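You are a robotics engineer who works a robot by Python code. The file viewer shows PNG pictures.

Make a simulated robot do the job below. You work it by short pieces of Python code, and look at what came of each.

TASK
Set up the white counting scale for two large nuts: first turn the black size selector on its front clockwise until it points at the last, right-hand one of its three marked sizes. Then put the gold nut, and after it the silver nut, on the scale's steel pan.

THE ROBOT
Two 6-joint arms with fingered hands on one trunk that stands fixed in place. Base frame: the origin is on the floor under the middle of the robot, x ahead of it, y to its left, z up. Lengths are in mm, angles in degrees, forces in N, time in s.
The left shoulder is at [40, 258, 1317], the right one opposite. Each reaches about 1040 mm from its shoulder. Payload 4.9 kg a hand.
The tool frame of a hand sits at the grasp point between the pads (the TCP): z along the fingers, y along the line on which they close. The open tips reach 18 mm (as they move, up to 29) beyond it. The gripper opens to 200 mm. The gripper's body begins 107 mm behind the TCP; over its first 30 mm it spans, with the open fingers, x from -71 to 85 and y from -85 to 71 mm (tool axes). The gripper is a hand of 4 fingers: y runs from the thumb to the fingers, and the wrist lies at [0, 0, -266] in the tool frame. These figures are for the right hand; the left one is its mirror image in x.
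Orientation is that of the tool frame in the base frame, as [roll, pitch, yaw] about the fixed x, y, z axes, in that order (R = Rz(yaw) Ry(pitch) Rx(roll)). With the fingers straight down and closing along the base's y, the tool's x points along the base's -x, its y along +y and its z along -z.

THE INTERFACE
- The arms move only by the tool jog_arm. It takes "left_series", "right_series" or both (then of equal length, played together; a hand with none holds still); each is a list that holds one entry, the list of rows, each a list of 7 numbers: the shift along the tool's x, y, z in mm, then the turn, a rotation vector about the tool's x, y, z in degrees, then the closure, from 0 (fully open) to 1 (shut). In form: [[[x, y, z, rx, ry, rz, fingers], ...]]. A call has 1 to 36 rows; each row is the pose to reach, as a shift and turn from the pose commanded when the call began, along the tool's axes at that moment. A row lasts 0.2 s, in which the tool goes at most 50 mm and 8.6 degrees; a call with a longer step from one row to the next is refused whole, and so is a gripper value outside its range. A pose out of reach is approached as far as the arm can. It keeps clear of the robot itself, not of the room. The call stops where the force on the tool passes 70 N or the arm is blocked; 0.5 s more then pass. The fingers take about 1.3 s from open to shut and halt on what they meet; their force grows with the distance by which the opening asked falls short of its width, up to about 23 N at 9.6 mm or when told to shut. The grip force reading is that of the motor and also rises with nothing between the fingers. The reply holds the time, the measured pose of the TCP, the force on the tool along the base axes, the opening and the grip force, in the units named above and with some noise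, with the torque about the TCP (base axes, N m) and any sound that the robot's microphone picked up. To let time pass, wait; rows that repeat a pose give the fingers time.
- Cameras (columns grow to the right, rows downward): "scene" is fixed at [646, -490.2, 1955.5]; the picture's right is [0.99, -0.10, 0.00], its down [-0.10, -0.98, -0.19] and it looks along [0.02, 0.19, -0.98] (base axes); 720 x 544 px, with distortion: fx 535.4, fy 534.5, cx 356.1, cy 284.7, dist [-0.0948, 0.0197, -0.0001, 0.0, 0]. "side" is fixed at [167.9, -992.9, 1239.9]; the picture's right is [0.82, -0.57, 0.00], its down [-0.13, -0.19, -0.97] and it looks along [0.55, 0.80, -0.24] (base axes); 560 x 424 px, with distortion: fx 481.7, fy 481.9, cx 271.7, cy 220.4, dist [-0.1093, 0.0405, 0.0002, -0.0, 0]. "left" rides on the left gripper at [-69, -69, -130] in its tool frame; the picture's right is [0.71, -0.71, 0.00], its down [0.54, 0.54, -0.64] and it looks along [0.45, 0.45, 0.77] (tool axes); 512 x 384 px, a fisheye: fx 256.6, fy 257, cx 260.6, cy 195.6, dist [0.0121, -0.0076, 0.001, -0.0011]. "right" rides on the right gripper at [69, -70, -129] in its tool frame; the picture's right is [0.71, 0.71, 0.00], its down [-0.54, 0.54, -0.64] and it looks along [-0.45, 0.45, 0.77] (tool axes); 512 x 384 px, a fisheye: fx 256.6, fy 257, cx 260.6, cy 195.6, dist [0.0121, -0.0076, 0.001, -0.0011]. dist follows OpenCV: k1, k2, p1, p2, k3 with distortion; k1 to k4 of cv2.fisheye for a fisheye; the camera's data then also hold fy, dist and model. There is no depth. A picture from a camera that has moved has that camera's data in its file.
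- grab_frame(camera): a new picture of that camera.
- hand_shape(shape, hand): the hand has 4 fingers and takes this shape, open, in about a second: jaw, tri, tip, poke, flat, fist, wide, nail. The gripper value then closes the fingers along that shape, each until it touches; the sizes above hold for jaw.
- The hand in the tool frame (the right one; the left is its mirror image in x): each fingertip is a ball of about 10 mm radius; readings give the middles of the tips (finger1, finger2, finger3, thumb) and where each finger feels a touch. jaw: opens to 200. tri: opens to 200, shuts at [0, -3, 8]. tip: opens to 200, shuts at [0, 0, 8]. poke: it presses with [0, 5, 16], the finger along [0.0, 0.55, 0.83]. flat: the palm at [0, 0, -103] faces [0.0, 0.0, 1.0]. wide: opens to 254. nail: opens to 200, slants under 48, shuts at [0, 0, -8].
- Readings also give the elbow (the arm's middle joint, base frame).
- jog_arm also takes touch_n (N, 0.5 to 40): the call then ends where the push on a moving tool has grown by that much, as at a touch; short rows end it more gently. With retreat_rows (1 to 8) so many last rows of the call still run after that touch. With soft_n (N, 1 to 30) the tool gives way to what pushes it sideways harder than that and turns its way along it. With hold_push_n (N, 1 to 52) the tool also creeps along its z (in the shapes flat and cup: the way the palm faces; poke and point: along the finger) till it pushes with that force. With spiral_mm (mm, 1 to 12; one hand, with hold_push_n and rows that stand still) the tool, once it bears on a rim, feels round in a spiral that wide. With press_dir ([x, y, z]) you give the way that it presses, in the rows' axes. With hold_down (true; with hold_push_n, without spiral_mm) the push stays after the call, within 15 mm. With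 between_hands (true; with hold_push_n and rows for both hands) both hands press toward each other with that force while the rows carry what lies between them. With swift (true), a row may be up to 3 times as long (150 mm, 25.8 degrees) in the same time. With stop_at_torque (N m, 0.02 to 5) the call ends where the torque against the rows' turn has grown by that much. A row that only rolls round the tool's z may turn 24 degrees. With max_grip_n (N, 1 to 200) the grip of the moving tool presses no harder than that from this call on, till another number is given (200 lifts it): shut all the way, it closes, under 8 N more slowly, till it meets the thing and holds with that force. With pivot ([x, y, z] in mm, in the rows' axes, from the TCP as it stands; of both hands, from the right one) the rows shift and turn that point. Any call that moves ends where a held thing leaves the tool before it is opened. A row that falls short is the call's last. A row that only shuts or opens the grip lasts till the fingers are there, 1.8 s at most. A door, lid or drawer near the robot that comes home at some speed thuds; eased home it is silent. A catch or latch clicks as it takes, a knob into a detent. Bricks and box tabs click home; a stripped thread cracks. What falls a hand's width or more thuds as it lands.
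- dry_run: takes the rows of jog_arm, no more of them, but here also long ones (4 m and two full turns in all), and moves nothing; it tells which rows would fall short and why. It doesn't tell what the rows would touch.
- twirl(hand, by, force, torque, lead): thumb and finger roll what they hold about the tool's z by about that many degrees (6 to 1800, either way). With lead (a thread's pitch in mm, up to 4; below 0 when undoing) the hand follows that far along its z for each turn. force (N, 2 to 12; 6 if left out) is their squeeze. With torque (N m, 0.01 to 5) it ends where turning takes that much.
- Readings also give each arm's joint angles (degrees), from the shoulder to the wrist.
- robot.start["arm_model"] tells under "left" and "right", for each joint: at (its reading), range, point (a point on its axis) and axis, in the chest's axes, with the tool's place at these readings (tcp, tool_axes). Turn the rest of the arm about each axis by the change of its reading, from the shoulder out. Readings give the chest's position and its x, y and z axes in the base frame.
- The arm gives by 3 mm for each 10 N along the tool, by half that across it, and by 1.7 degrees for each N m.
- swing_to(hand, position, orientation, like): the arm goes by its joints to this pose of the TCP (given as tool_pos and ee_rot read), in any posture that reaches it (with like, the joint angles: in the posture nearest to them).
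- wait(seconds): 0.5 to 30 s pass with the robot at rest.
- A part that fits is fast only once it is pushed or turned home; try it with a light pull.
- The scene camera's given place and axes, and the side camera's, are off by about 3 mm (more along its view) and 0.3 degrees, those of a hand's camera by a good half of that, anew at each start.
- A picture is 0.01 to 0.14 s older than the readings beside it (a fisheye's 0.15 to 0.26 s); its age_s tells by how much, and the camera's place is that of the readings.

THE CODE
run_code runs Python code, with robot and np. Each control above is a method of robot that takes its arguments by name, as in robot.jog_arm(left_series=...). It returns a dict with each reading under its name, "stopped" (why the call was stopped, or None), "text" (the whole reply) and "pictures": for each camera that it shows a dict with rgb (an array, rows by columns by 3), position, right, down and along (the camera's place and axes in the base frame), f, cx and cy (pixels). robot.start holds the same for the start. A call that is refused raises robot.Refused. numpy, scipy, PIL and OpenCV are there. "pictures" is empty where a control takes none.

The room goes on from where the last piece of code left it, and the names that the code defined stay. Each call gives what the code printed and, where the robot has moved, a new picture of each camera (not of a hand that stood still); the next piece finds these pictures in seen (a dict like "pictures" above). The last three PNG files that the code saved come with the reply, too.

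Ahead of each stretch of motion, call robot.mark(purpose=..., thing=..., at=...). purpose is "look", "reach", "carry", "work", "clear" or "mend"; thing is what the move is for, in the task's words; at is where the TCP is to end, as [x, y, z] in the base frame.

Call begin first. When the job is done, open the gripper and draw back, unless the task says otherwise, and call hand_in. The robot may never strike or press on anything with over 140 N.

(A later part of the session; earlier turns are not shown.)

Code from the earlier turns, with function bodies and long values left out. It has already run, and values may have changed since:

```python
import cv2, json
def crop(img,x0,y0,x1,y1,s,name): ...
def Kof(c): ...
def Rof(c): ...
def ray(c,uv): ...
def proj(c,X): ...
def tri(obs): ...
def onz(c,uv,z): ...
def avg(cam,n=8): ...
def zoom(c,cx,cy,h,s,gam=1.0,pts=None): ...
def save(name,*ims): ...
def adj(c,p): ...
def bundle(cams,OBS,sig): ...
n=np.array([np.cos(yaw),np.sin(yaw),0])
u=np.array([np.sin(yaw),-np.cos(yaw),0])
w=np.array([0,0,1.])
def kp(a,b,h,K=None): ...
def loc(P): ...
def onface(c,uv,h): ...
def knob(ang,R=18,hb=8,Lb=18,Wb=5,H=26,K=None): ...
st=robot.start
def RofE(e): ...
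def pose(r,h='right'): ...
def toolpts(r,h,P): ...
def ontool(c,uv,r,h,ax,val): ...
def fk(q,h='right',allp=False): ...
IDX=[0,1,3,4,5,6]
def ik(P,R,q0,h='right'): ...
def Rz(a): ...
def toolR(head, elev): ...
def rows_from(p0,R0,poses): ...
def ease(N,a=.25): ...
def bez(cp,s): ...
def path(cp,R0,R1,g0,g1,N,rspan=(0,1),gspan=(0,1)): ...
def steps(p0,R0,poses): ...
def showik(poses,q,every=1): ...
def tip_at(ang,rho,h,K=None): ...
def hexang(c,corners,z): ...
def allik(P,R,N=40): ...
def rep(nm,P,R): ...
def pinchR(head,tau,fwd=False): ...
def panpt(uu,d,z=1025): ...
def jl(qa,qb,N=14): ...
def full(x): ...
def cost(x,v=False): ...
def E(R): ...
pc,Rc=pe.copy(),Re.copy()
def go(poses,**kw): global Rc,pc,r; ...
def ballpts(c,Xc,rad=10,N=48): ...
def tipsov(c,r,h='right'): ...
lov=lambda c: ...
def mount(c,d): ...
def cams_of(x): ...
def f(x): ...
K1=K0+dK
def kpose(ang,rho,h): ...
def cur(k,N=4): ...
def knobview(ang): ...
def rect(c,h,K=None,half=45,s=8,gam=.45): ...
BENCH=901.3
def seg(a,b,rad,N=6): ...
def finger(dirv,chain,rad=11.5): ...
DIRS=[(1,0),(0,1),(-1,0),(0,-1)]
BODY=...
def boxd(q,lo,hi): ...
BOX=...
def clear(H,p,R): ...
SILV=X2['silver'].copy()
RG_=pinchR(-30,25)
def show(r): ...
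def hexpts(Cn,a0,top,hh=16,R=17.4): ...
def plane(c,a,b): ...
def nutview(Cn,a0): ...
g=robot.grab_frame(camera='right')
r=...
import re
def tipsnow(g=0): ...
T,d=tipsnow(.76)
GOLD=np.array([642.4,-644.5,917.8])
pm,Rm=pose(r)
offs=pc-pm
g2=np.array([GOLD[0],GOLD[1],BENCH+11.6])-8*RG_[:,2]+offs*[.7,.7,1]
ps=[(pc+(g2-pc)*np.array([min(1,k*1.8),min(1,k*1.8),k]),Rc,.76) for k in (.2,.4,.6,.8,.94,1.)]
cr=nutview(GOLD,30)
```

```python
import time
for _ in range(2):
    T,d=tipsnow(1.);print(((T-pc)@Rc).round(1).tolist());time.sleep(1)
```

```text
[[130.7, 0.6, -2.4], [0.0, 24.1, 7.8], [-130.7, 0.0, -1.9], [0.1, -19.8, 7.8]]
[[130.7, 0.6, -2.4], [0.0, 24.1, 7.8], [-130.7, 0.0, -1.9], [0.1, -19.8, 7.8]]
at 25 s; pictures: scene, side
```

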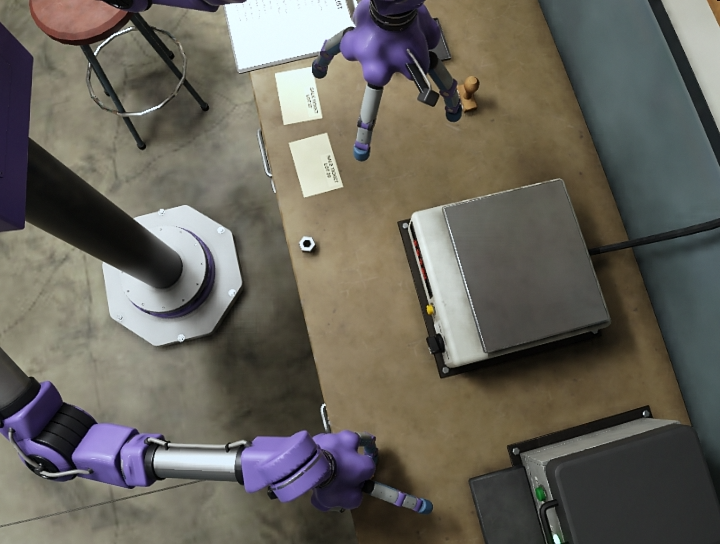

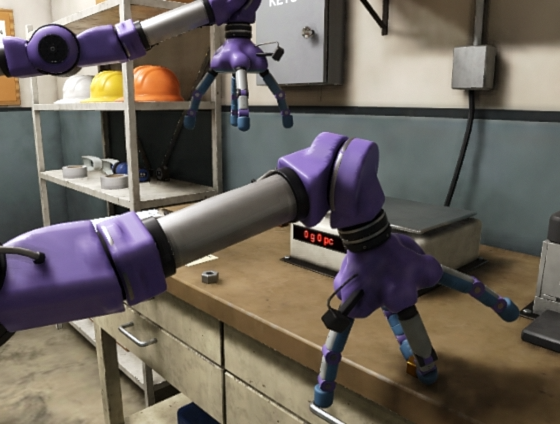

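```python
def tipmodel(rw,side=(130.5,-2.5)):
    sx,sz=side;ch=[(55,-112),(55+(sx-55)*.52+4,-112+(sz+112)*.52-3),(sx,sz)]
    pin=[(55,-112),(rw+33,-46),(rw+10,-13),(rw,8)]
    return np.array(BODY+finger(DIRS[0],ch)+finger(DIRS[2],ch)+finger(DIRS[1],pin,10)+finger(DIRS[3],pin,10))
HT=tipmodel(23)
PANZ=1014.6
def panxy(uu,d): return (K1+uu*u+(58.2+d)*n)[:2]
RPG=pinchR(-1,25)
nut_in_tool=RG_.T@(np.array([644,-644,BENCH])-pose(r)[0])   # middle of the nut's underside
print(nut_in_tool)
placeG=np.r_[panxy(-78,39),PANZ]-RPG@nut_in_tool
hovG=placeG+[0,0,13]
ps=[(pc+[0,0,z],Rc,1.) for z in (5,14)]
p2=ps[-1][0]
ps+=path([p2,p2+[0,0,130],hovG+[-150,-110,90],hovG+[-25,-5,60],hovG],Rc,RPG,1,1,15,rspan=(.08,.85))
print(steps(pc,Rc,ps));showik(ps,r['right_joint angles'],3)
for p,R,g in ps+[(placeG,RPG,1)]: print(p,clear(HT,p,R))
print(robot.dry_run(right_series=[rows_from(pc,Rc,ps+[(placeG,RPG,1)])])['text'])
```

```text
[ 4.8  1.2 18.3]
(np.float64(42.23517993549822), np.float64(3.188346045488903))
0 [ 640.1 -643.2  925.1] q [ 19.4  46.8  83.3  65.  -98.5 -35.5] err 0.0 elbow [ 155.9 -529.9 1086.7] wrist [ 543.  -587.1 1165.9]
3 [ 641.9 -639.8  961.1] q [  21.6   48.    85.3   68.4 -103.8  -32.5] err 0.0 elbow [ 162.5 -535.5 1097.1] wrist [ 544.7 -583.7 1201.9]
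6 [ 679.1 -574.8 1047. ] q [  33.7   40.5   87.6   72.8 -121.6  -30.9] err 0.0 elbow [ 224.8 -500.4 1099.2] wrist [ 575.2 -532.5 1287.9]
9 [ 745.4 -476.8 1090.6] q [  46.4   24.8   81.5   65.7 -130.7  -36.1] err 0.0 elbow [ 307.9 -414.3 1107. ] wrist [ 635.9 -452.3 1331.5]
12 [ 826.5 -380.4 1094.1] q [  57.2   11.8   65.3   50.3 -121.1  -50.9] err 0.0 elbow [ 364.7 -334.4 1146.6] wrist [ 714.4 -374.4 1334.9]
15 [ 889.  -329.1 1053.6] q [  65.7    5.8   43.5   35.5 -101.7  -61.7] err 0.0 elbow [ 391.7 -295.7 1193.9] wrist [ 776.8 -327.1 1294.4]
16 [ 892.7 -327.8 1046.2] q [ 66.2   5.6  41.5  34.4 -99.6 -62.7] err 0.0 elbow [ 392.9 -294.6 1196.9] wrist [ 780.5 -325.8 1287. ]
[ 640.1 -643.2  925.1] {'bench': 7, 'body': 194, 'pan': 254, 'knob': 190, 'tare': 250, 'device': 168, 'tray': 86}
[ 640.1 -643.2  934.1] {'bench': 16, 'body': 194, 'pan': 253, 'knob': 190, 'tare': 250, 'device': 168, 'tray': 91}
[ 640.3 -642.9  942.5] {'bench': 24, 'body': 194, 'pan': 252, 'knob': 190, 'tare': 250, 'device': 168, 'tray': 96}
[ 641.9 -639.8  961.1] {'bench': 38, 'body': 191, 'pan': 248, 'knob': 189, 'tare': 248, 'device': 166, 'tray': 107}
[ 648.4 -627.6  991. ] {'bench': 45, 'body': 183, 'pan': 238, 'knob': 184, 'tare': 241, 'device': 156, 'tray': 124}
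[ 661.6 -604.  1022.1] {'bench': 63, 'body': 171, 'pan': 223, 'knob': 175, 'tare': 226, 'device': 136, 'tray': 144}
[ 679.1 -574.8 1047. ] {'bench': 82, 'body': 150, 'pan': 200, 'knob': 157, 'tare': 209, 'device': 112, 'tray': 165}
[ 699.2 -543.  1066.2] {'bench': 101, 'body': 126, 'pan': 172, 'knob': 135, 'tare': 187, 'device': 98, 'tray': 185}
[ 721.4 -510.1 1080.6] {'bench': 115, 'body': 107, 'pan': 149, 'knob': 118, 'tare': 161, 'device': 101, 'tray': 198}
[ 745.4 -476.8 1090.6] {'bench': 125, 'body': 95, 'pan': 129, 'knob': 109, 'tare': 138, 'device': 122, 'tray': 215}
[ 770.9 -443.7 1096.5] {'bench': 131, 'body': 87, 'pan': 108, 'knob': 109, 'tare': 121, 'device': 153, 'tray': 235}
[ 798.  -411.3 1097.9] {'bench': 132, 'body': 82, 'pan': 88, 'knob': 110, 'tare': 112, 'device': 187, 'tray': 257}
[ 826.5 -380.4 1094.1] {'bench': 128, 'body': 78, 'pan': 68, 'knob': 96, 'tare': 97, 'device': 205, 'tray': 276}
[ 855.4 -352.9 1083.5] {'bench': 118, 'body': 61, 'pan': 52, 'knob': 82, 'tare': 67, 'device': 216, 'tray': 291}
[ 878.  -335.3 1067.4] {'bench': 102, 'body': 31, 'pan': 36, 'knob': 76, 'tare': 42, 'device': 226, 'tray': 295}
[ 889.  -329.1 1053.6] {'bench': 88, 'body': 16, 'pan': 22, 'knob': 73, 'tare': 27, 'device': 230, 'tray': 292}
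[ 892.7 -327.8 1046.2] {'bench': 81, 'body': 13, 'pan': 14, 'knob': 71, 'tare': 21, 'device': 230, 'tray': 288}
[ 892.7 -327.8 1033.2] {'bench': 68, 'body': 11, 'pan': 1, 'knob': 69, 'tare': 14, 'device': 230, 'tray': 282}
every row is in reach
right fingertips at the last pose, as now bent (base frame): [[773.0, -326.0, 980.0], [896.0, -304.0, 1026.0], [1011.0, -330.0, 1090.0], [896.0, -348.0, 1026.0]]
at 25 s; pictures: scene, side
```

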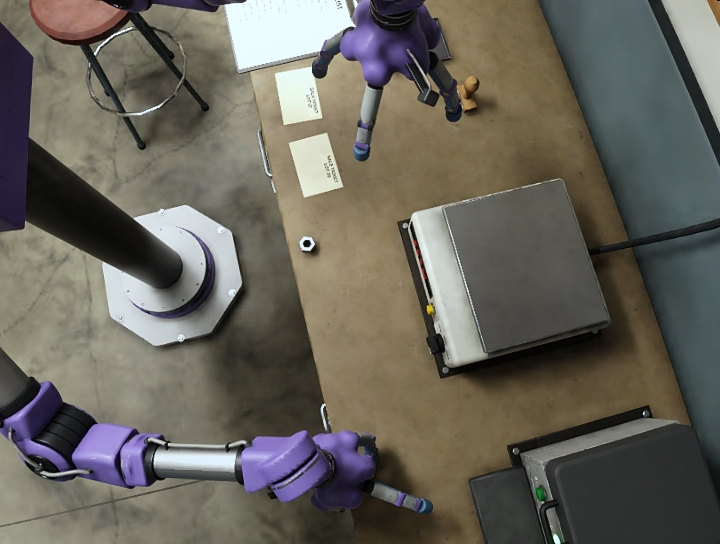

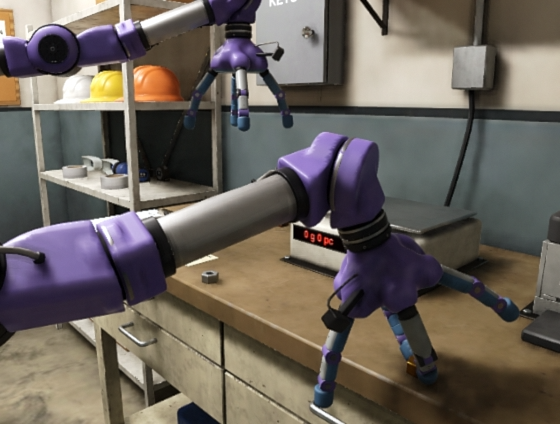

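```python
robot.mark(purpose='carry',thing='gold nut',at=[float(v) for v in placeG])
go(ps)
pm,Rm=pose(r);Cn=pm+Rm@nut_in_tool+[0,0,16]
cr=nutview(Cn,59)
cs=cur('side');save('b.png',zoom(cs,345,220,60,8,.6))
```

```text
time_s: 29.3
right_tool_pos: [892.4, -327.2, 1045.5]
right_ee_rot: [-179.9, 24.7, 179.2]
right_ft_force: [-0.5, -0.5, -0.4]
right_wrist_torque: [-0.03, 0.02, -0.01]
right_gripper_width: 25.8
right_gripper_force: 11.8
right_shape: tip
right_fingertips: [[114.4, -0.2, 6.1], [-0.7, 23.0, 8.4], [-116.1, 0.9, 6.2], [0.5, -20.0, 8.3]]
right_touch: [-, [-0.3, 17.6, 7.7], -, [0.3, -13.1, 7.7]]
right_joint angles: [66.5, 5.5, 0.0, 41.0, 34.3, -99.6, -62.7]
right_elbow: [393.2, -292.9, 1197.2]
right joints allow a turn about the tool's z of: [230.0, -110.0]
stopped None cmd [ 892.7 -327.8 1046.2] [180.  25. 179.]
tips [[791.0, -326.0, 992.2], [896.9, -304.3, 1038.1], [1000.5, -327.8, 1088.4], [895.1, -347.3, 1037.8]] mid [ 896.  -325.8 1038. ] nut [ 895.7 -326.  1042.9]
at 29 s; pictures: scene, right, side, a.png, b.png
```

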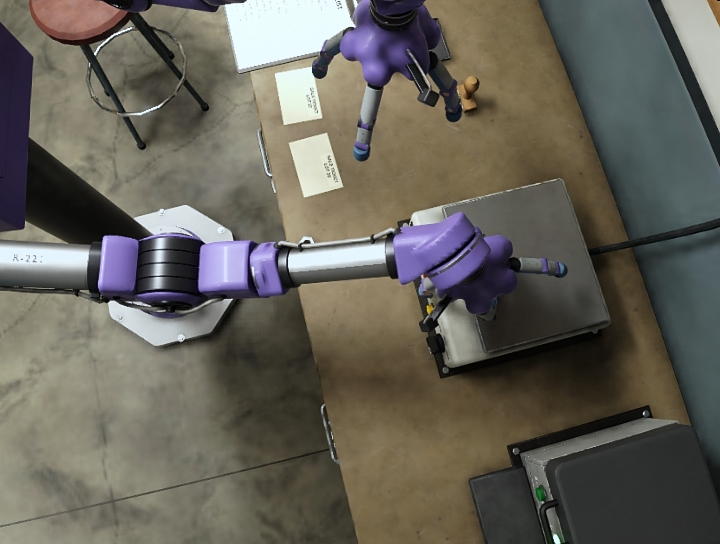

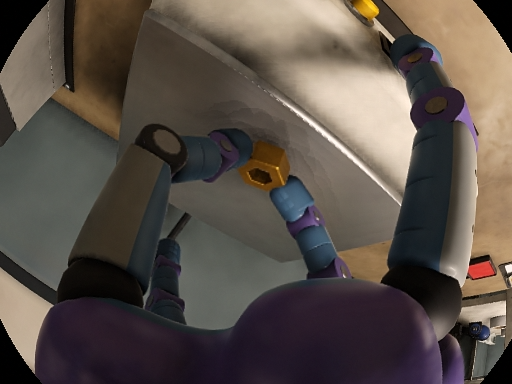

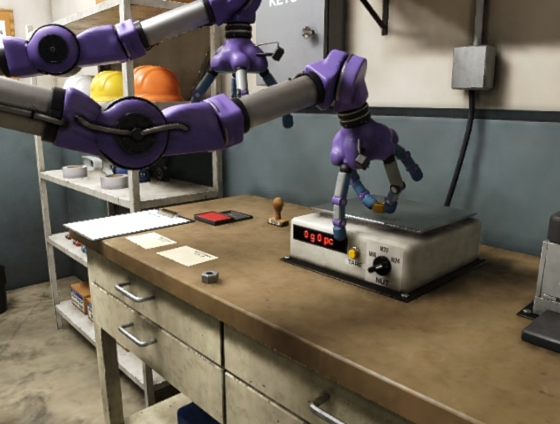

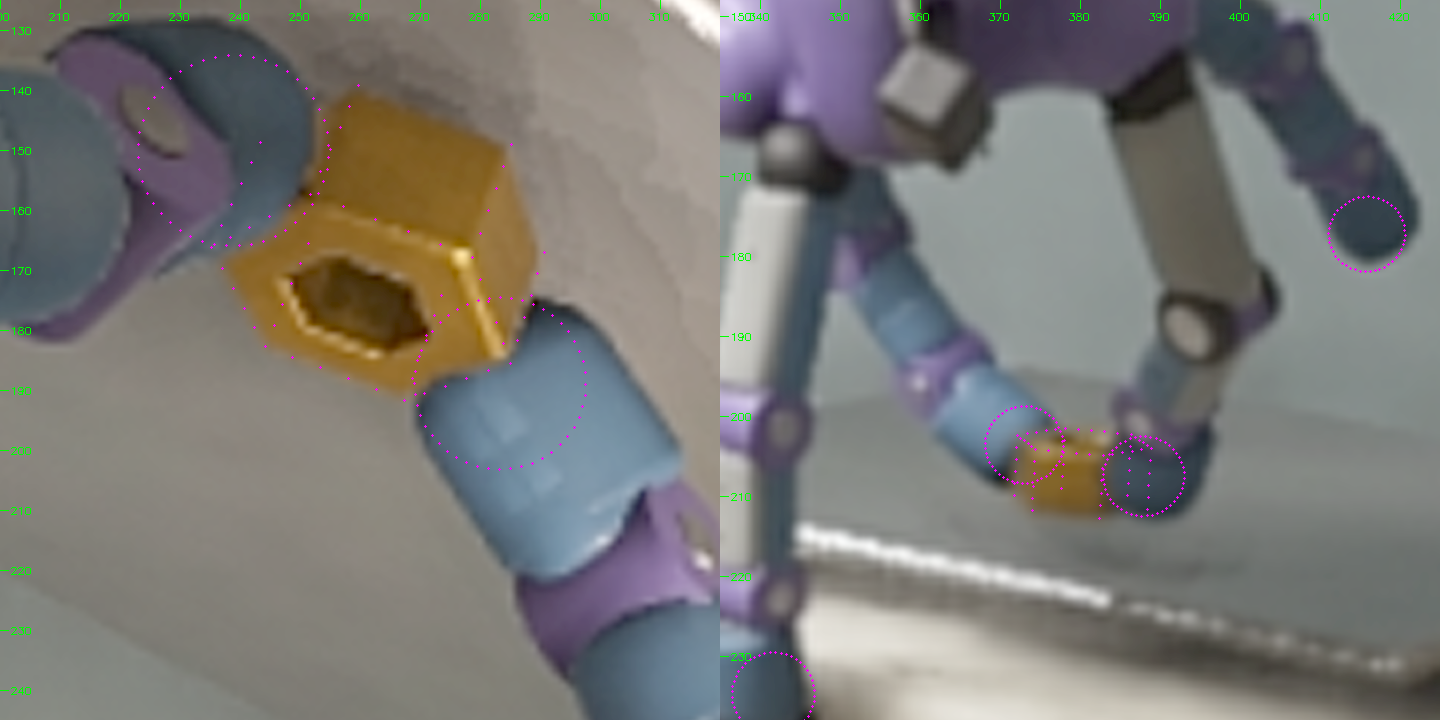

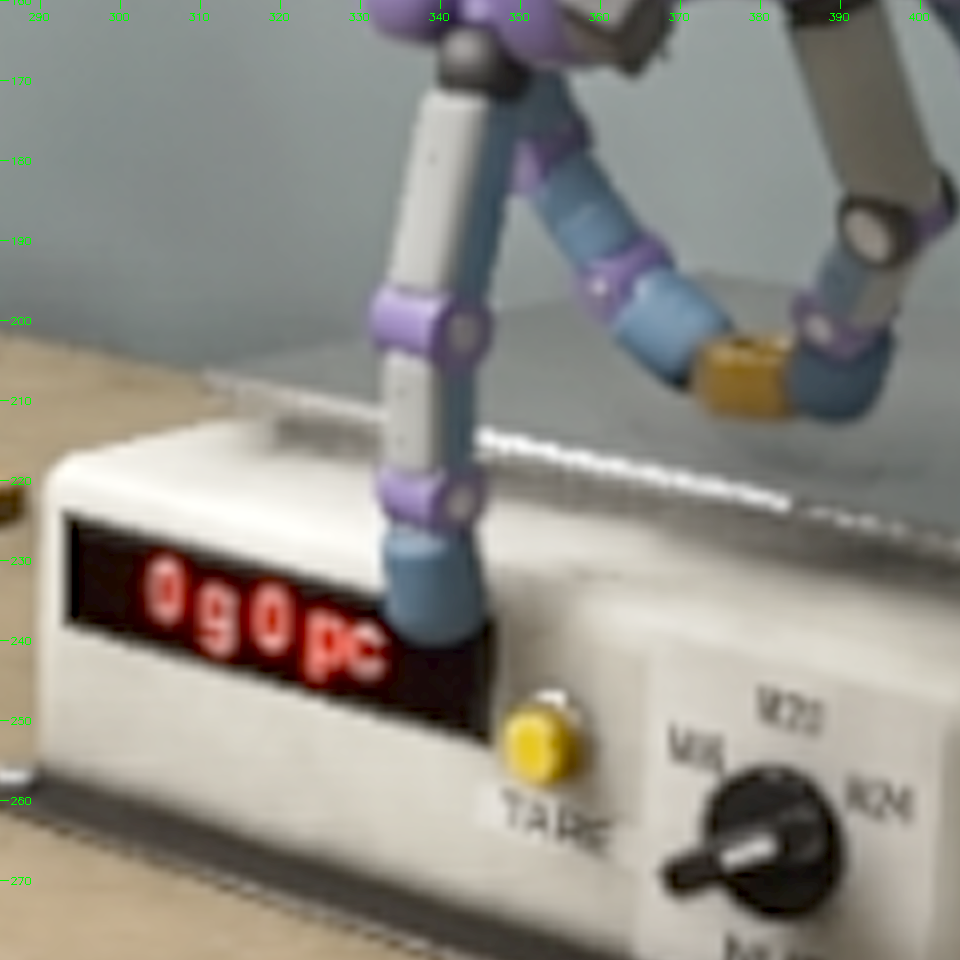

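```python
T,d=tipsnow(1.);print(((T-pc)@Rc).round(1).tolist());t=T[0]-K1;print('rear tip u,w,h',t@u,t@w,-t@n)
cr,cs,cc=cur('right'),cur('side'),cur('scene')
prof=np.array([kp(uu,ww,hh,K1) for uu in (-94,) for ww,hh in [(x,0) for x in range(-40,45,3)]+[(44,-x) for x in range(0,58,3)]])
edge=np.array([kp(uu,61.1,-58.2,K1) for uu in range(-238,39,6)])
save('a.png',zoom(cr,390,60,60,7,.6,np.vstack([prof,edge,tipsov(cr,r)])),zoom(cc,430,290,30,14,.6,np.vstack([prof,tipsov(cc,r)])))
save('b.png',zoom(cs,400,250,25,16,.7,np.array([kp(50,ww,hh,K1) for ww,hh in [(x,0) for x in range(-40,45,3)]+[(44,-x) for x in range(0,58,3)]])),zoom(cs,300,222,25,16,.7,np.array([kp(-250,ww,hh,K1) for ww,hh in [(x,0) for x in range(-40,45,3)]+[(44,-x) for x in range(0,58,3)]])))
```

```text
[[116.0, 0.0, 5.7], [0.5, 23.9, 7.7], [-115.7, -0.3, 5.6], [-0.2, -20.1, 8.1]]
rear tip u,w,h -93.97575416661986 38.45341839661421 7.677113517587638
at 29 s; pictures: scene, side, a.png, b.png
```

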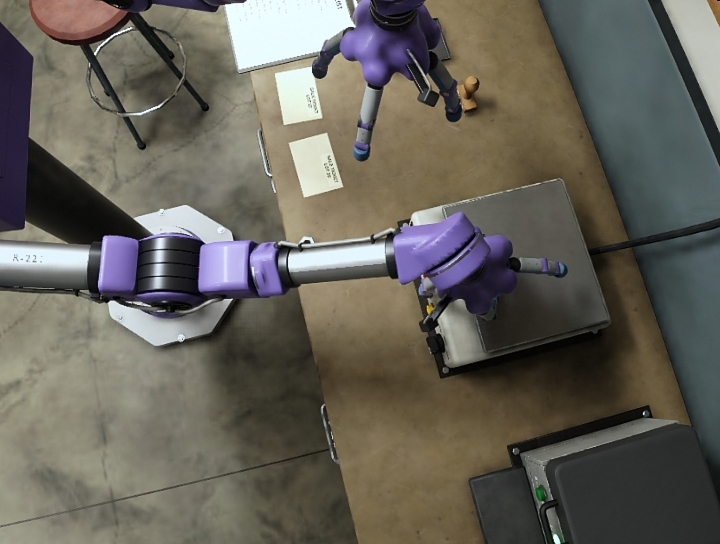

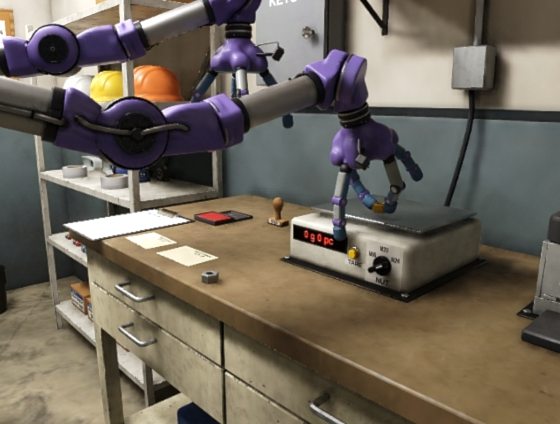

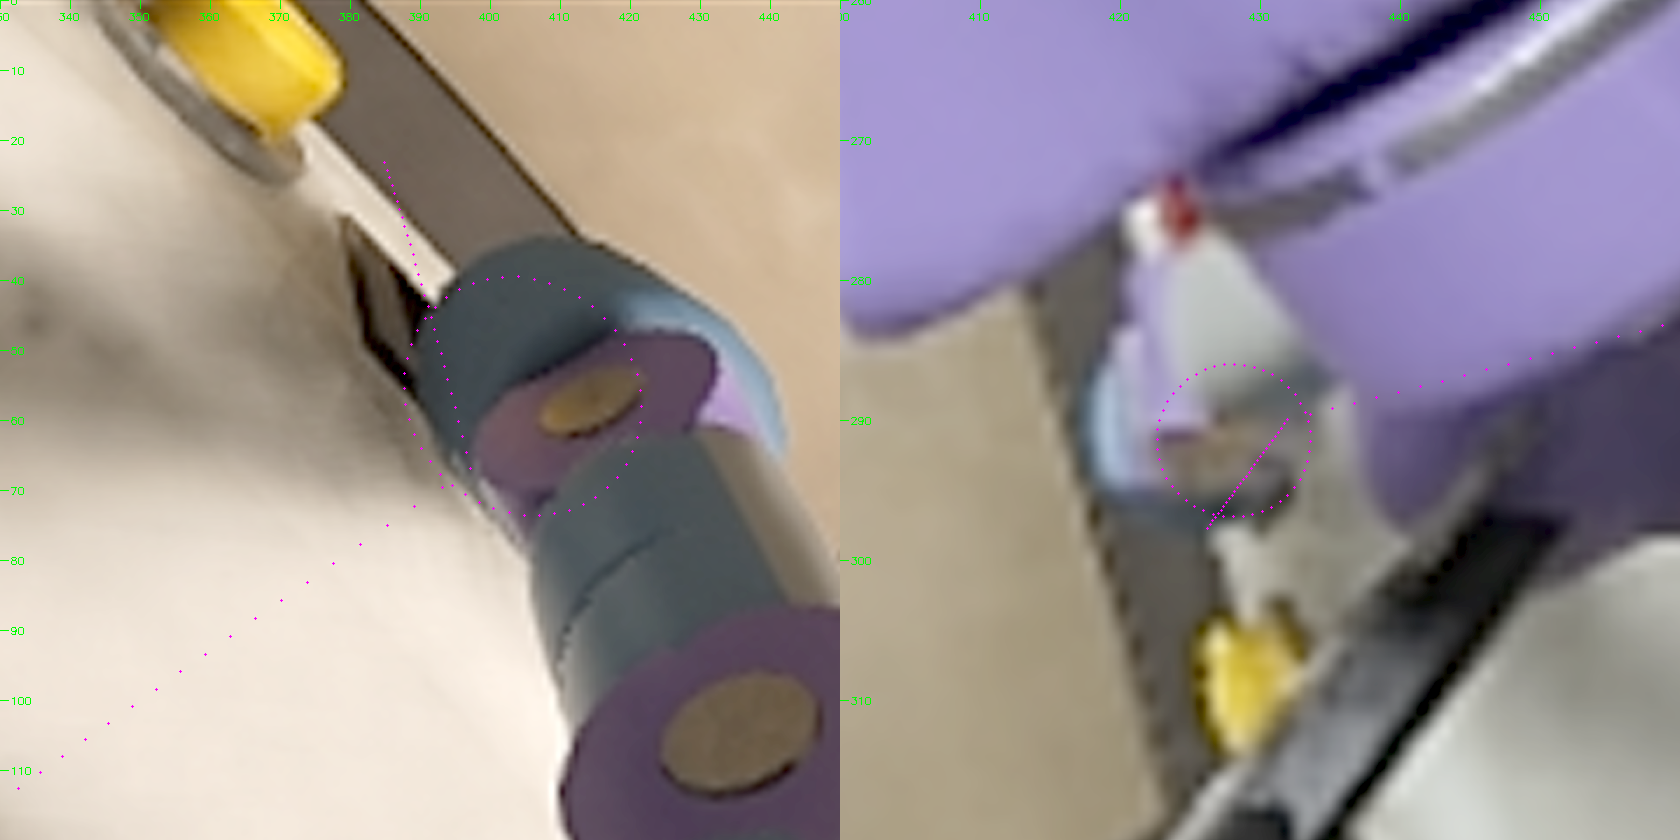

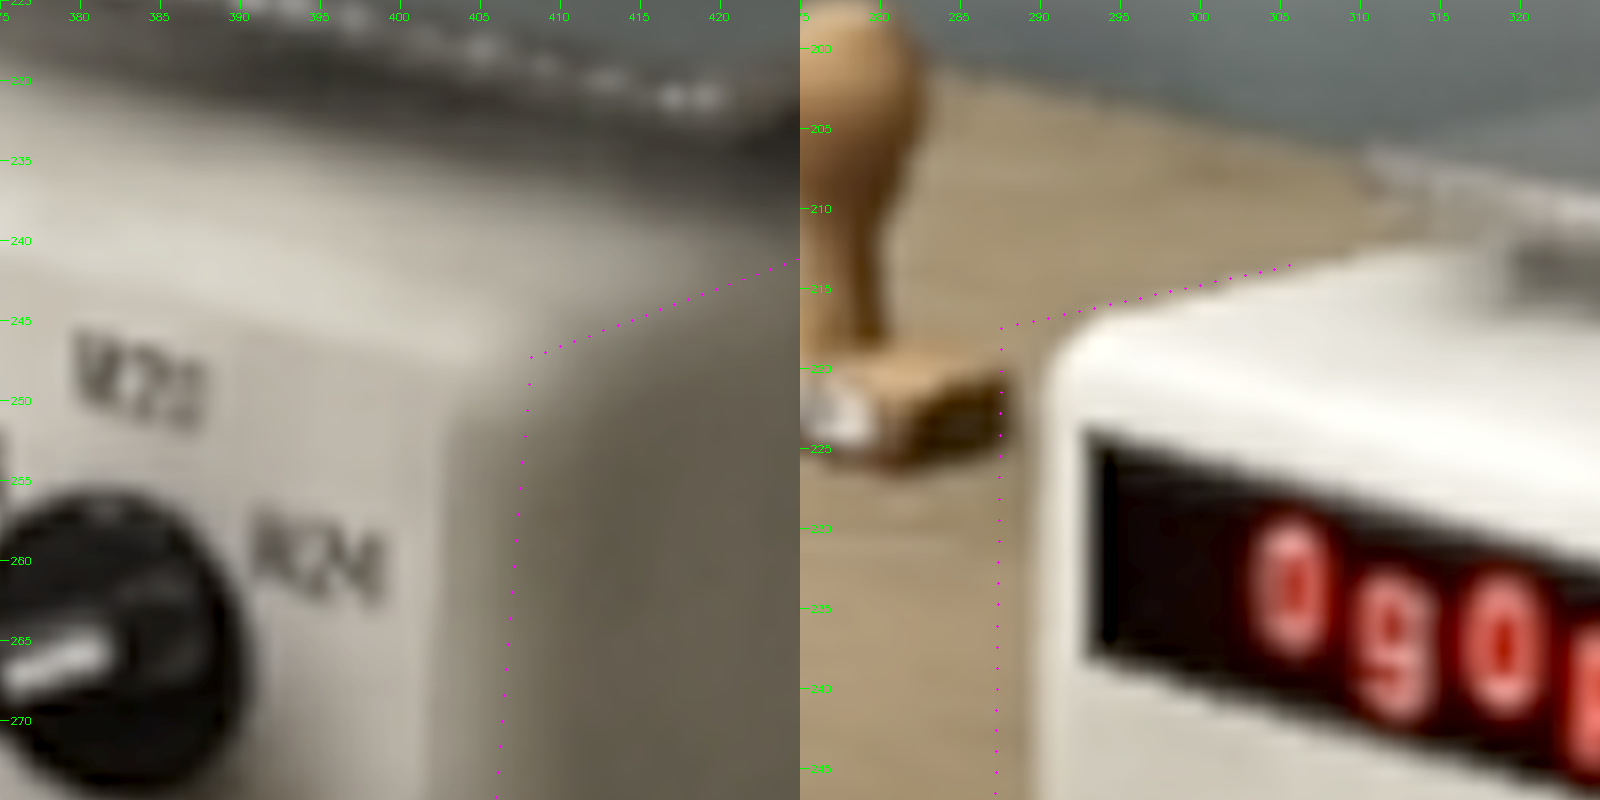

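```python
ps=[(pc-b*n-[0,0,z],Rc,1.) for b,z in ((4,2),(7.5,5),(8,9),(8,11.5),(8,13),(8,14.2))]
robot.mark(purpose='carry',thing='gold nut',at=[float(v) for v in ps[-2][0]])
go(ps,touch_n=2.5)
pm,Rm=pose(r);Cn=pm+Rm@nut_in_tool+[0,0,16]
cr=nutview(Cn,59)
cs=cur('side');save('b.png',zoom(cs,345,220,60,8,.6))
```

```text
time_s: 31.0
right_tool_pos: [884.6, -329.3, 1036.0]
right_ee_rot: [-179.8, 24.9, 179.1]
right_ft_force: [0.3, 0.1, 2.0]
right_wrist_torque: [0.0, 0.0, -0.02]
right_gripper_width: 25.8
right_gripper_force: 12.4
right_shape: tip
right_fingertips: [[114.4, -0.2, 6.1], [-0.7, 23.0, 8.4], [-116.1, 0.9, 6.2], [0.5, -20.0, 8.3]]
right_touch: [-, [-0.5, 17.2, 8.3], -, [-0.3, -13.3, 8.0]]
right_joint angles: [63.6, 5.8, 0.0, 44.8, 35.2, -100.8, -62.1]
right_elbow: [386.6, -293.5, 1179.4]
right joints allow a turn about the tool's z of: [230.0, -110.0]
stopped in row 6 (right hand): the force on the tool changed by as much as was asked; the commanded pose now lies on the row's line, as far along as the tool got
stopped stopped in row 6 (right hand): the force on the tool changed by as much as was asked; the commanded pose now lies on the row's line, as far along as the tool got cmd [ 884.6 -329.3 1036. ] [-179.8   24.9  179.1]
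tips [[783.4, -327.9, 982.3], [889.2, -306.4, 1028.6], [992.5, -330.1, 1079.3], [887.3, -349.4, 1028.3]] mid [ 888.2 -327.9 1028.5] nut [ 887.9 -328.2 1033.4]
at 31 s; pictures: scene, right, side, a.png, b.png
```

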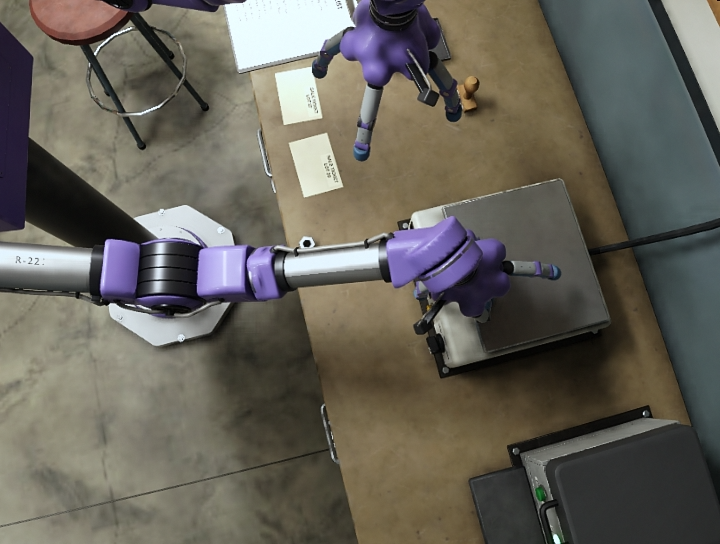

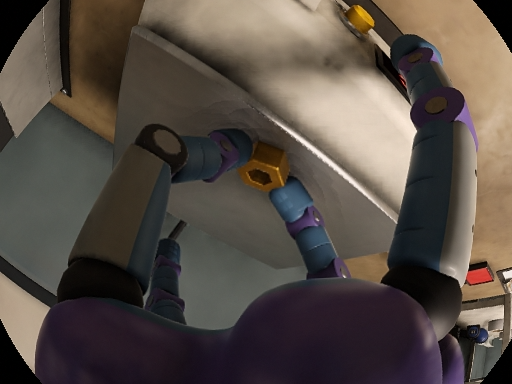

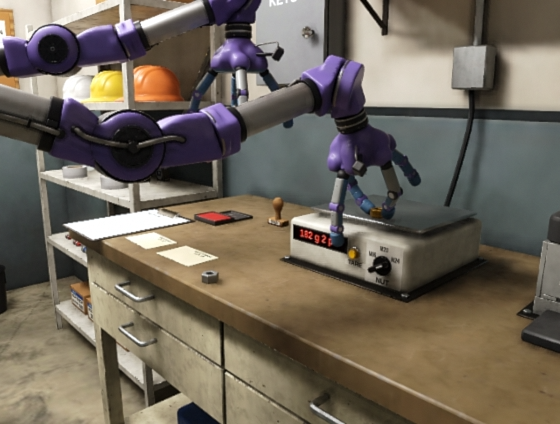

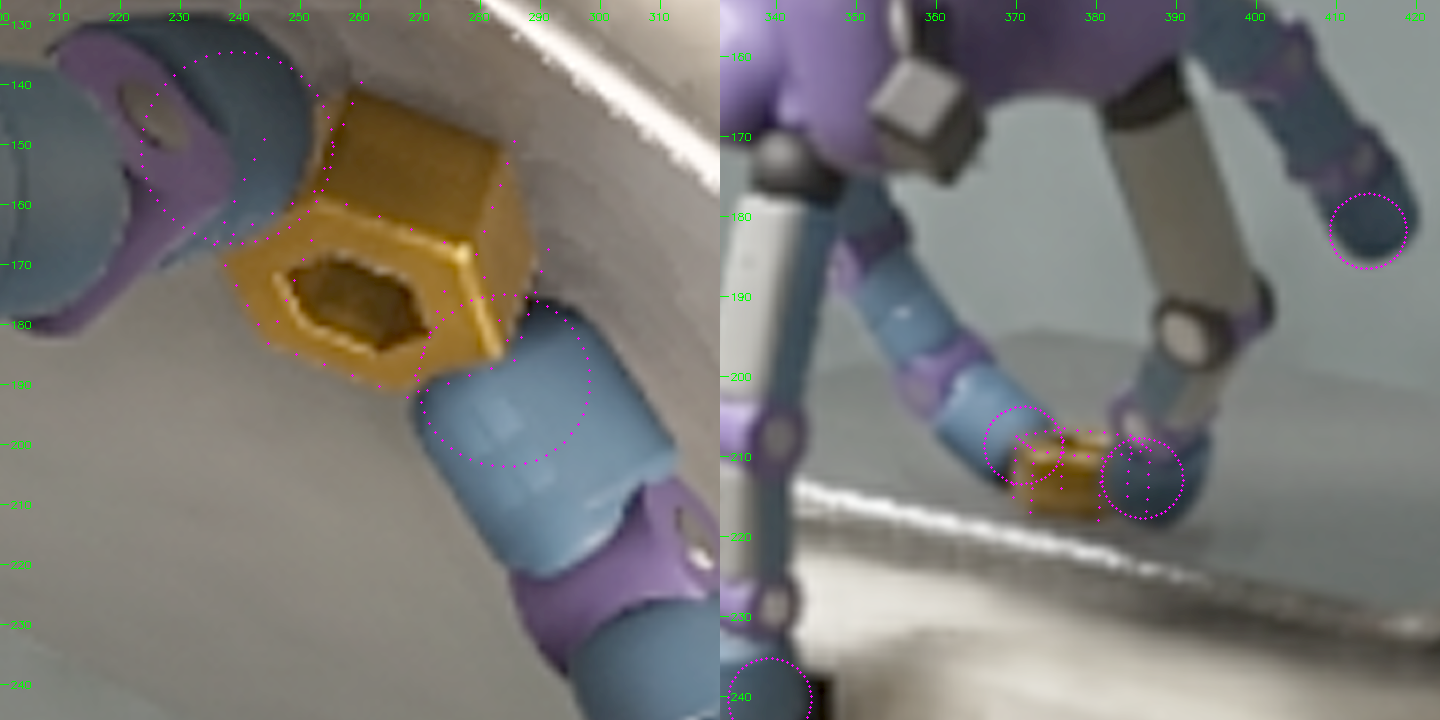

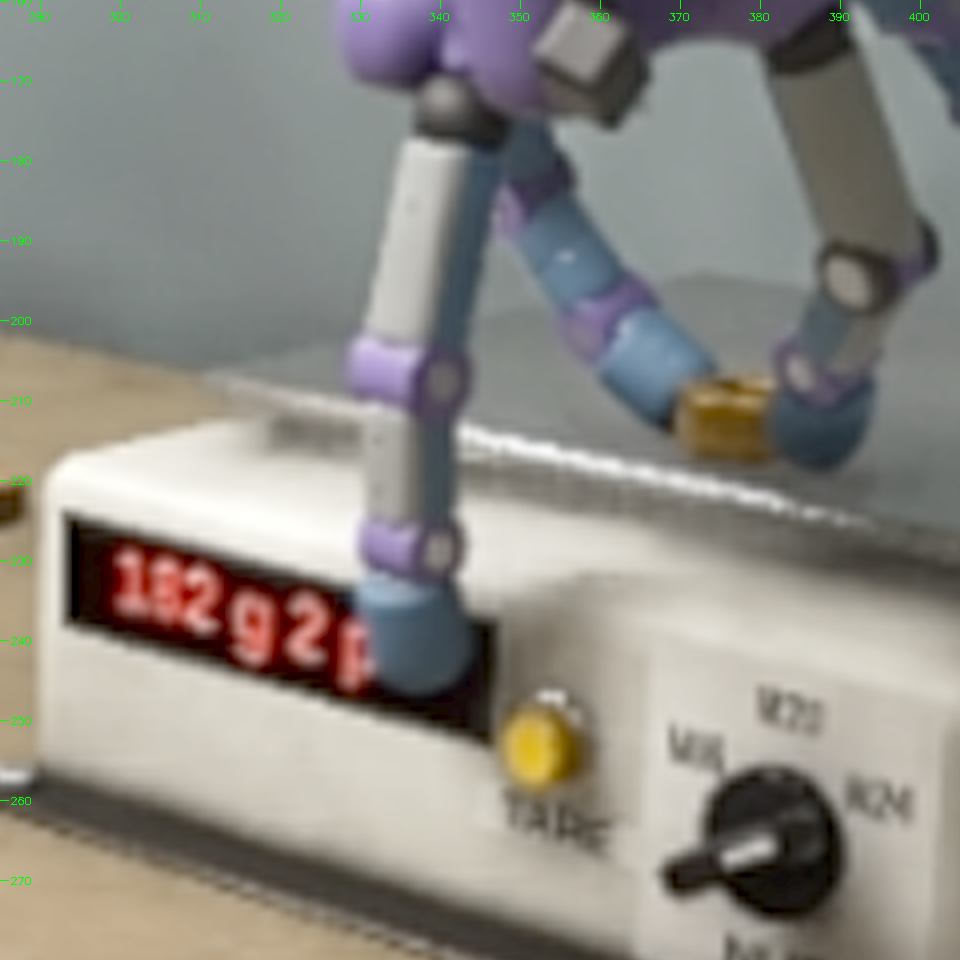

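```python
robot.mark(purpose='clear',thing='gold nut',at=[float(v) for v in pc])
go([(pc,Rc,.76)])
GP=Cn.copy();gl=np.array([(GP-K1)@u,(GP-K1)@w,-(GP-K1)@n]);print(gl)
BOX['gold']=(gl-[16,16,17.5],gl+[16,0,17.5])
HO=tipmodel(34,(146,-13))
# left hand as spheres
HL=np.array(BODY[:-1]+[(-74,-75,-135,22)]+sum([finger(d,[(55,-112),(94.5,-55),(108,-15),(110,8)]) for d in DIRS],[]))
pl,Rl=pose(st,'left');LW=pl+HL[:,:3]@Rl.T
def clearL(H,p,R,q):
    pts=fk(q,allp=True)[2];arm=np.array(seg(pts[3],pts[5],55,12))
    W=np.vstack([np.c_[p+H[:,:3]@R.T,H[:,3]],arm])
    return int((np.linalg.norm(W[:,None,:3]-LW[None],axis=2)-W[:,None,3]-HL[None,:,3]).min())
def check(ps,H,every=1):
    q=np.array(r['right_joint angles'])
    for i,(p,R,g) in enumerate(ps):
        q,e=ik(p,R,q)
        if i%every==0 or i==len(ps)-1:
            c=clear(H,p,R);print(i,p,q[IDX],round(e,1),{k:v for k,v in c.items() if v<60},'left',clearL(H,p,R,q))
RS=pinchR(-8,21)
gS=np.array([SILV[0],SILV[1],BENCH+11.6])-8*RS[:,2]
hovS=gS+[0,0,30]
ps=[(pc+[0,0,z],Rc,.76) for z in (7,19)]
p2=ps[-1][0]
ps+=path([p2,p2+[-25,0,45],hovS+[90,-45,150],hovS+[0,0,75],hovS],Rc,RS,.76,.76,14,rspan=(.1,.9))
print(steps(pc,Rc,ps));check(ps+[(gS,RS,.76)],HO)
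print(robot.dry_run(right_series=[rows_from(pc,Rc,ps+[(gS,RS,.76)])])['text'])
```

```text
time_s: 32.3
right_tool_pos: [884.5, -329.4, 1036.1]
right_ee_rot: [-179.8, 24.9, 179.1]
right_ft_force: [0.2, -0.4, 1.4]
right_mean force: [0.03, 0.06, 0.88]
right_wrist_torque: [-0.06, 0.05, -0.01]
right_gripper_width: 50.8
right_gripper_force: 7.6
right_shape: tip
right_fingertips: [[142.8, -0.3, -10.1], [0.3, 34.7, 8.2], [-144.1, -0.4, -11.9], [-0.7, -36.1, 7.9]]
right_touch: [-, -, -, [6.3, -38.3, 19.9]]
right_joint angles: [63.6, 5.8, 0.0, 44.8, 35.2, -100.8, -62.1]
right_elbow: [386.6, -293.5, 1179.4]
right joints allow a turn about the tool's z of: [230.0, -110.0]
stopped None cmd [ 884.6 -329.3 1036. ] [-179.8   24.9  179.1]
[-77.7  79.8 -88.9]
(np.float64(37.19882091797543), np.float64(0.9107976080940681))
0 [ 884.6 -329.3 1043. ] [  63.9    5.8   45.3   35.6 -101.8  -61.6] 0.0 {'body': 27, 'pan': 11, 'tare': 38, 'gold': 7} left 124
1 [ 884.6 -329.3 1055. ] [  64.7    5.8   45.6   36.2 -103.3  -60.9] 0.0 {'body': 39, 'pan': 23, 'tare': 45, 'gold': 12} left 121
2 [ 879.9 -328.6 1060.9] [  64.     5.9   47.8   37.2 -105.4  -59.8] 0.0 {'body': 45, 'pan': 29, 'tare': 52, 'gold': 17} left 120
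3 [ 865.2 -324.2 1070.2] [  61.4    5.8   54.2   39.9 -110.7  -56.7] 0.0 {'body': 54, 'pan': 38, 'gold': 22} left 114
4 [ 837.3 -313.6 1078.4] [  57.     5.2   64.1   44.  -118.9  -51. ] 0.0 {'pan': 47, 'gold': 40} left 107
5 [ 803.4 -299.5 1082.1] [  52.3    4.1   74.    48.2 -127.7  -44. ] 0.0 {} left 99
6 [ 769.4 -284.5 1081.8] [  47.9    2.6   82.6   52.1 -135.8  -37.2] 0.0 {} left 71
7 [ 735.6 -269.4 1078.1] [  43.6    0.6   90.3   55.5 -143.4  -30.7] 0.0 {} left 51
8 [ 702.4 -254.1 1071.3] [  39.4   -2.    97.2   58.1 -150.4  -24.8] 0.0 {} left 41
9 [ 670.  -239.  1061.1] [  35.    -5.2  103.4   59.1 -156.1  -20.4] 0.0 {} left 43
10 [ 638.9 -224.3 1046.8] [  30.2   -9.2  108.8   56.7 -158.8  -19.4] 0.0 {} left 50
11 [ 610.2 -210.6 1027.7] [  25.   -13.9  113.4   48.8 -156.2  -23.8] 0.0 {} left 70
12 [ 586.2 -198.9 1002.3] [  19.4  -18.7  116.5   37.3 -148.7  -32.3] 0.0 {} left 96
13 [ 572.7 -192.3  975.4] [  14.8  -21.3  117.7   28.8 -140.5  -39.5] 0.0 {'bench': 57} left 119
14 [ 569.2 -190.6  958. ] [  12.5  -21.7  117.6   25.5 -135.9  -42.7] 0.0 {'bench': 39} left 132
15 [ 568.8 -190.4  950.4] [  11.7  -21.6  117.3   24.6 -134.1  -43.7] 0.0 {'bench': 32} left 137
16 [ 568.8 -190.4  920.4] [   9.1  -20.6  115.7   21.9 -127.6  -46.7] 0.0 {'bench': 2} left 153
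right hand would fall short: row 12, 13, 14, 15, 16, 17 (row 12: the arm would meet the robot's body; short by 14.0 mm and 0.0 degrees; no clear posture reaches the last pose from here; it does with the tool turned by [11.0, 9.0, 4.0] degrees about the base axes)
right fingertips at the last pose, as now bent (base frame): [[434.0, -170.0, 878.0], [577.0, -156.0, 912.0], [698.0, -208.0, 983.0], [567.0, -226.0, 912.0]]
at 32 s; pictures: scene, right, side
```

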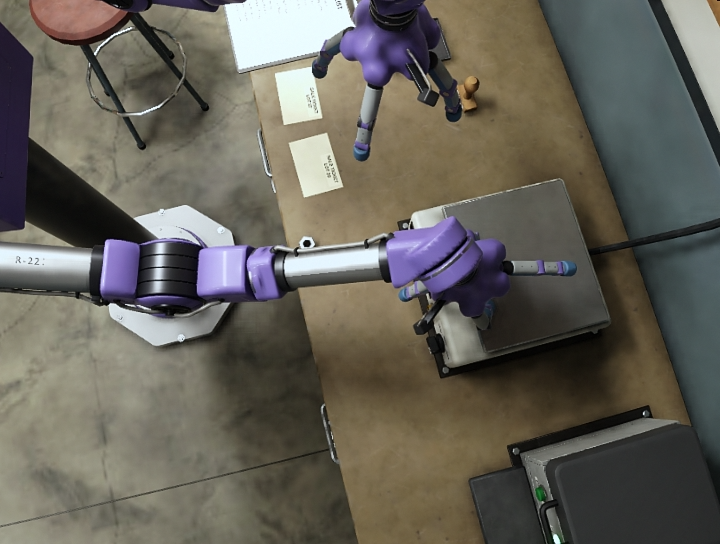

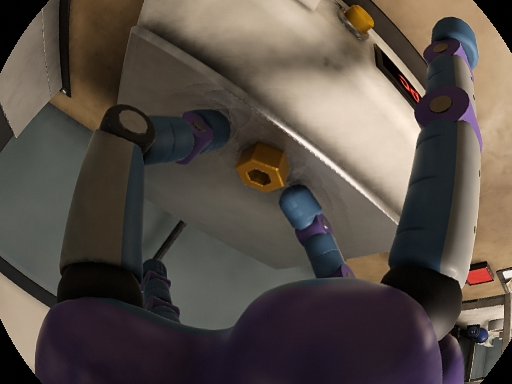

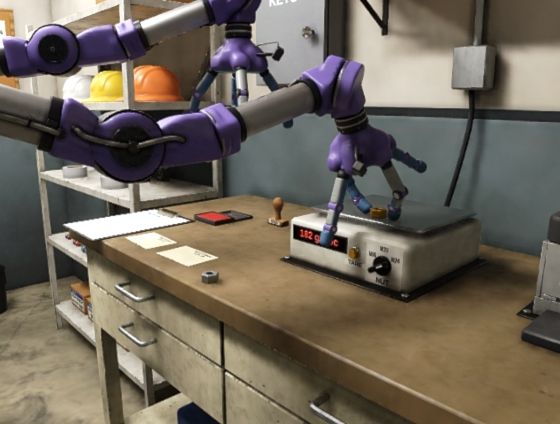

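```python
BENCH=900.3
def dry(ps): return robot.dry_run(right_series=[rows_from(pc,Rc,ps)])['text'].split('\n')[0]
for hd,tau in [(50,22),(50,25),(50,30),(42,25),(38,22),(5,22),(0,18)]:
    R=pinchR(hd,tau);g_=np.array([SILV[0],SILV[1],913.5])-8*R[:,2]
    out=[]
    for dz in (0,30,70):
        q,e=ik(g_+[0,0,dz],R,[10,0,0,110,50,-130,-80]);out.append((q[IDX].round().tolist(),round(e,1)))
    Rm_=pinchR(hd*.4,35)
    print(hd,tau,out,{k:v for k,v in clear(HO,g_,R).items() if v<80})
    print('    ',dry([(pc+[-40,0,50],Rc,.76),(np.array([700,-270,1030.]),Rm_,.76),(g_+[0,0,40],R,.76),(g_,R,.76)]))
```

```text
50 22 [([14.0, 3.0, 111.0, 75.0, -141.0, -76.0], np.float64(0.0)), ([17.0, 3.0, 113.0, 83.0, -150.0, -67.0], np.float64(0.0)), ([20.0, 3.0, 115.0, 97.0, -164.0, -53.0], np.float64(1.6))] {'bench': 2}
     every row is in reach
50 25 [([12.0, 5.0, 112.0, 76.0, -135.0, -79.0], np.float64(0.0)), ([15.0, 5.0, 114.0, 82.0, -143.0, -71.0], np.float64(0.0)), ([19.0, 5.0, 116.0, 93.0, -155.0, -59.0], np.float64(0.0))] {'bench': 2}
     every row is in reach
50 30 [([10.0, 9.0, 114.0, 76.0, -125.0, -83.0], np.float64(0.0)), ([12.0, 9.0, 116.0, 81.0, -131.0, -77.0], np.float64(0.0)), ([16.0, 10.0, 118.0, 89.0, -140.0, -68.0], np.float64(0.0))] {'bench': 2}
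     every row is in reach
42 25 [([11.0, 2.0, 115.0, 69.0, -133.0, -74.0], np.float64(0.0)), ([14.0, 3.0, 116.0, 75.0, -141.0, -67.0], np.float64(0.0)), ([17.0, 3.0, 118.0, 86.0, -153.0, -55.0], np.float64(0.0))] {'bench': 2}
     every row is in reach
38 22 [([12.0, -1.0, 114.0, 66.0, -138.0, -69.0], np.float64(0.0)), ([15.0, -1.0, 116.0, 73.0, -147.0, -62.0], np.float64(0.0)), ([19.0, -1.0, 117.0, 86.0, -162.0, -47.0], np.float64(0.0))] {'bench': 2}
     every row is in reach
5 22 [([9.0, -15.0, 117.0, 33.0, -130.0, -54.0], np.float64(0.0)), ([11.0, -16.0, 119.0, 37.0, -137.0, -50.0], np.float64(0.0)), ([16.0, -17.0, 120.0, 44.0, -148.0, -43.0], np.float64(0.0))] {'bench': 2, 'body': 65}
     right hand would fall short: row 3, 4 (row 3: the arm would meet the robot's body; short by 50.0 mm and 4.0 degrees; no clear posture reaches the last pose from here; it does with the tool turned by [9.0, 11.0, 4.0] degrees about the base axes)
0 18 [([12.0, -16.0, 114.0, 34.0, -136.0, -46.0], np.float64(0.0)), ([14.0, -17.0, 116.0, 39.0, -144.0, -41.0], np.float64(0.0)), ([18.0, -18.0, 117.0, 48.0, -157.0, -31.0], np.float64(0.0))] {'bench': 2, 'body': 62}
     right hand would fall short: row 3, 4 (row 3: the arm would meet the robot's body; short by 58.0 mm and 6.0 degrees; no clear posture reaches the last pose from here; it does with the tool turned by [10.0, 11.0, 3.0] degrees about the base axes)
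at 32 s; pictures: scene, side
```

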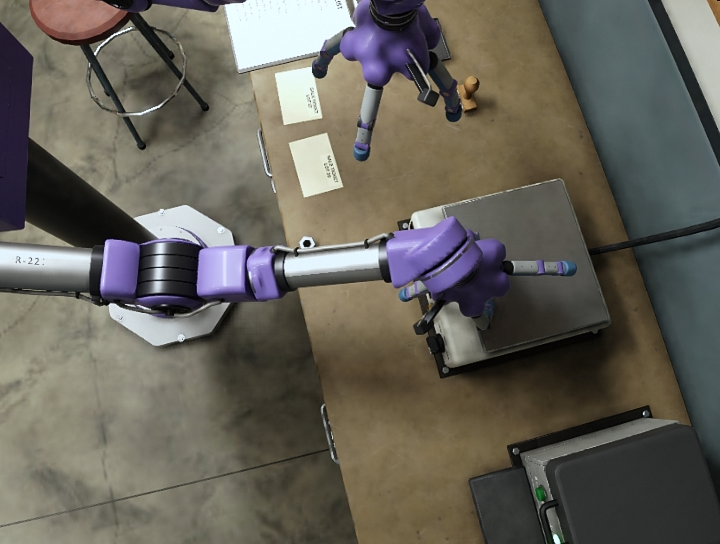

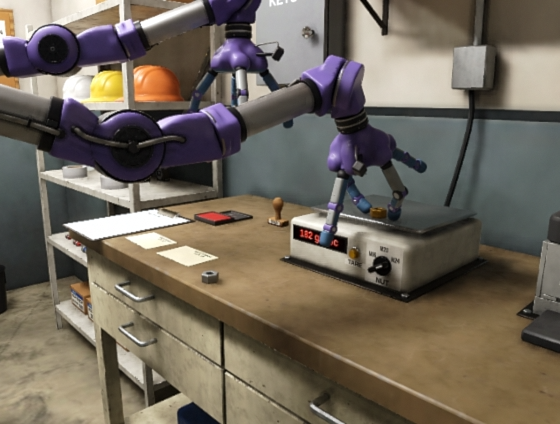

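```python
def path2(cp,h0,h1,t0,t1,bump,g,N,rspan=(0,1)):
    base=path(cp,np.eye(3),np.eye(3),0,1,N);out=[]
    for p,_,s in base:
        k=float(np.clip((s-rspan[0])/(rspan[1]-rspan[0]),0,1));k=k*k*(3-2*k)*.5+k*.5
        out.append((p,pinchR(h0+(h1-h0)*k,t0+(t1-t0)*k+bump*np.sin(np.pi*s)**2),g))
    return out
RS=pinchR(49,25)
gS=np.array([SILV[0],SILV[1],913.5])-8*RS[:,2]
hovS=gS+[0,0,27]
ps=[(pc+[0,0,z],Rc,.76) for z in (7,19)]
p2=ps[-1][0]
ps+=path2([p2,p2+[-40,0,35],hovS+[95,-60,110],hovS+[0,-5,55],hovS],-1,49,25,25,5,.76,14,rspan=(.12,.92))
print(steps(pc,Rc,ps));check(ps+[(gS,RS,.76)],HO)
print(dry(ps+[(gS,RS,.76)]))
```

```text
(np.float64(35.20754588398452), np.float64(7.061682561495857))
0 [ 884.6 -329.3 1043. ] [  63.9    5.8   45.3   35.6 -101.8  -61.6] 0.0 {'body': 27, 'pan': 11, 'tare': 38, 'gold': 7} left 124
1 [ 884.6 -329.3 1055. ] [  64.7    5.8   45.6   36.2 -103.3  -60.9] 0.0 {'body': 39, 'pan': 23, 'tare': 45, 'gold': 12} left 121
2 [ 878.7 -328.8 1059.1] [  63.5    6.    48.6   37.6 -105.5  -59.7] 0.0 {'body': 43, 'pan': 27, 'tare': 51, 'gold': 15} left 121
3 [ 862.9 -325.6 1064.7] [  60.3    6.    55.5   40.2 -110.4  -56.8] 0.0 {'body': 49, 'pan': 33, 'gold': 18} left 118
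4 [ 835.1 -317.2 1068.1] [  54.8    6.    66.2   44.3 -117.1  -52.8] 0.0 {'body': 52, 'pan': 38, 'gold': 34} left 116
5 [ 802.2 -305.5 1067.2] [  48.7    6.4   77.2   50.1 -122.6  -52. ] 0.0 {'body': 52, 'pan': 54, 'gold': 59} left 105
6 [ 769.7 -292.6 1063.3] [  43.1    7.3   86.4   56.3 -126.4  -52.9] 0.0 {'body': 51} left 90
7 [ 737.7 -279.2 1057.2] [  38.1    8.5   93.8   63.  -129.3  -54.7] 0.0 {'body': 58} left 87
8 [ 706.4 -265.4 1049. ] [  33.8    9.9   99.6   69.9 -132.   -56.7] 0.0 {} left 84
9 [ 675.8 -251.3 1038.8] [  30.3   10.8  104.    76.6 -135.3  -58.6] 0.0 {} left 86
10 [ 646.1 -237.  1026.4] [  27.1   10.9  107.4   82.5 -139.5  -59.9] 0.0 {'bench': 56} left 68
11 [ 617.9 -222.6 1011.1] [  24.     9.9  110.2   86.8 -143.9  -61. ] 0.0 {'bench': 52} left 70
12 [ 592.3 -208.7  991.7] [  20.6    8.1  112.7   88.4 -147.1  -62.9] 0.0 {'bench': 51} left 90
13 [ 575.5 -198.5  970.3] [  17.3    6.2  114.2   85.8 -146.4  -66.5] 0.0 {'bench': 52} left 116
14 [ 570.1 -194.3  954.8] [  15.2    5.1  114.5   82.  -143.5  -69.9] 0.0 {'bench': 36} left 132
15 [ 569.5 -193.4  947.8] [  14.5    4.8  114.3   80.3 -141.8  -71.7] 0.0 {'bench': 29} left 138
16 [ 569.5 -193.4  920.8] [  12.3    4.6  112.7   74.7 -135.2  -78. ] 0.0 {'bench': 2} left 163
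every row is in reach
at 32 s; pictures: scene, side
```

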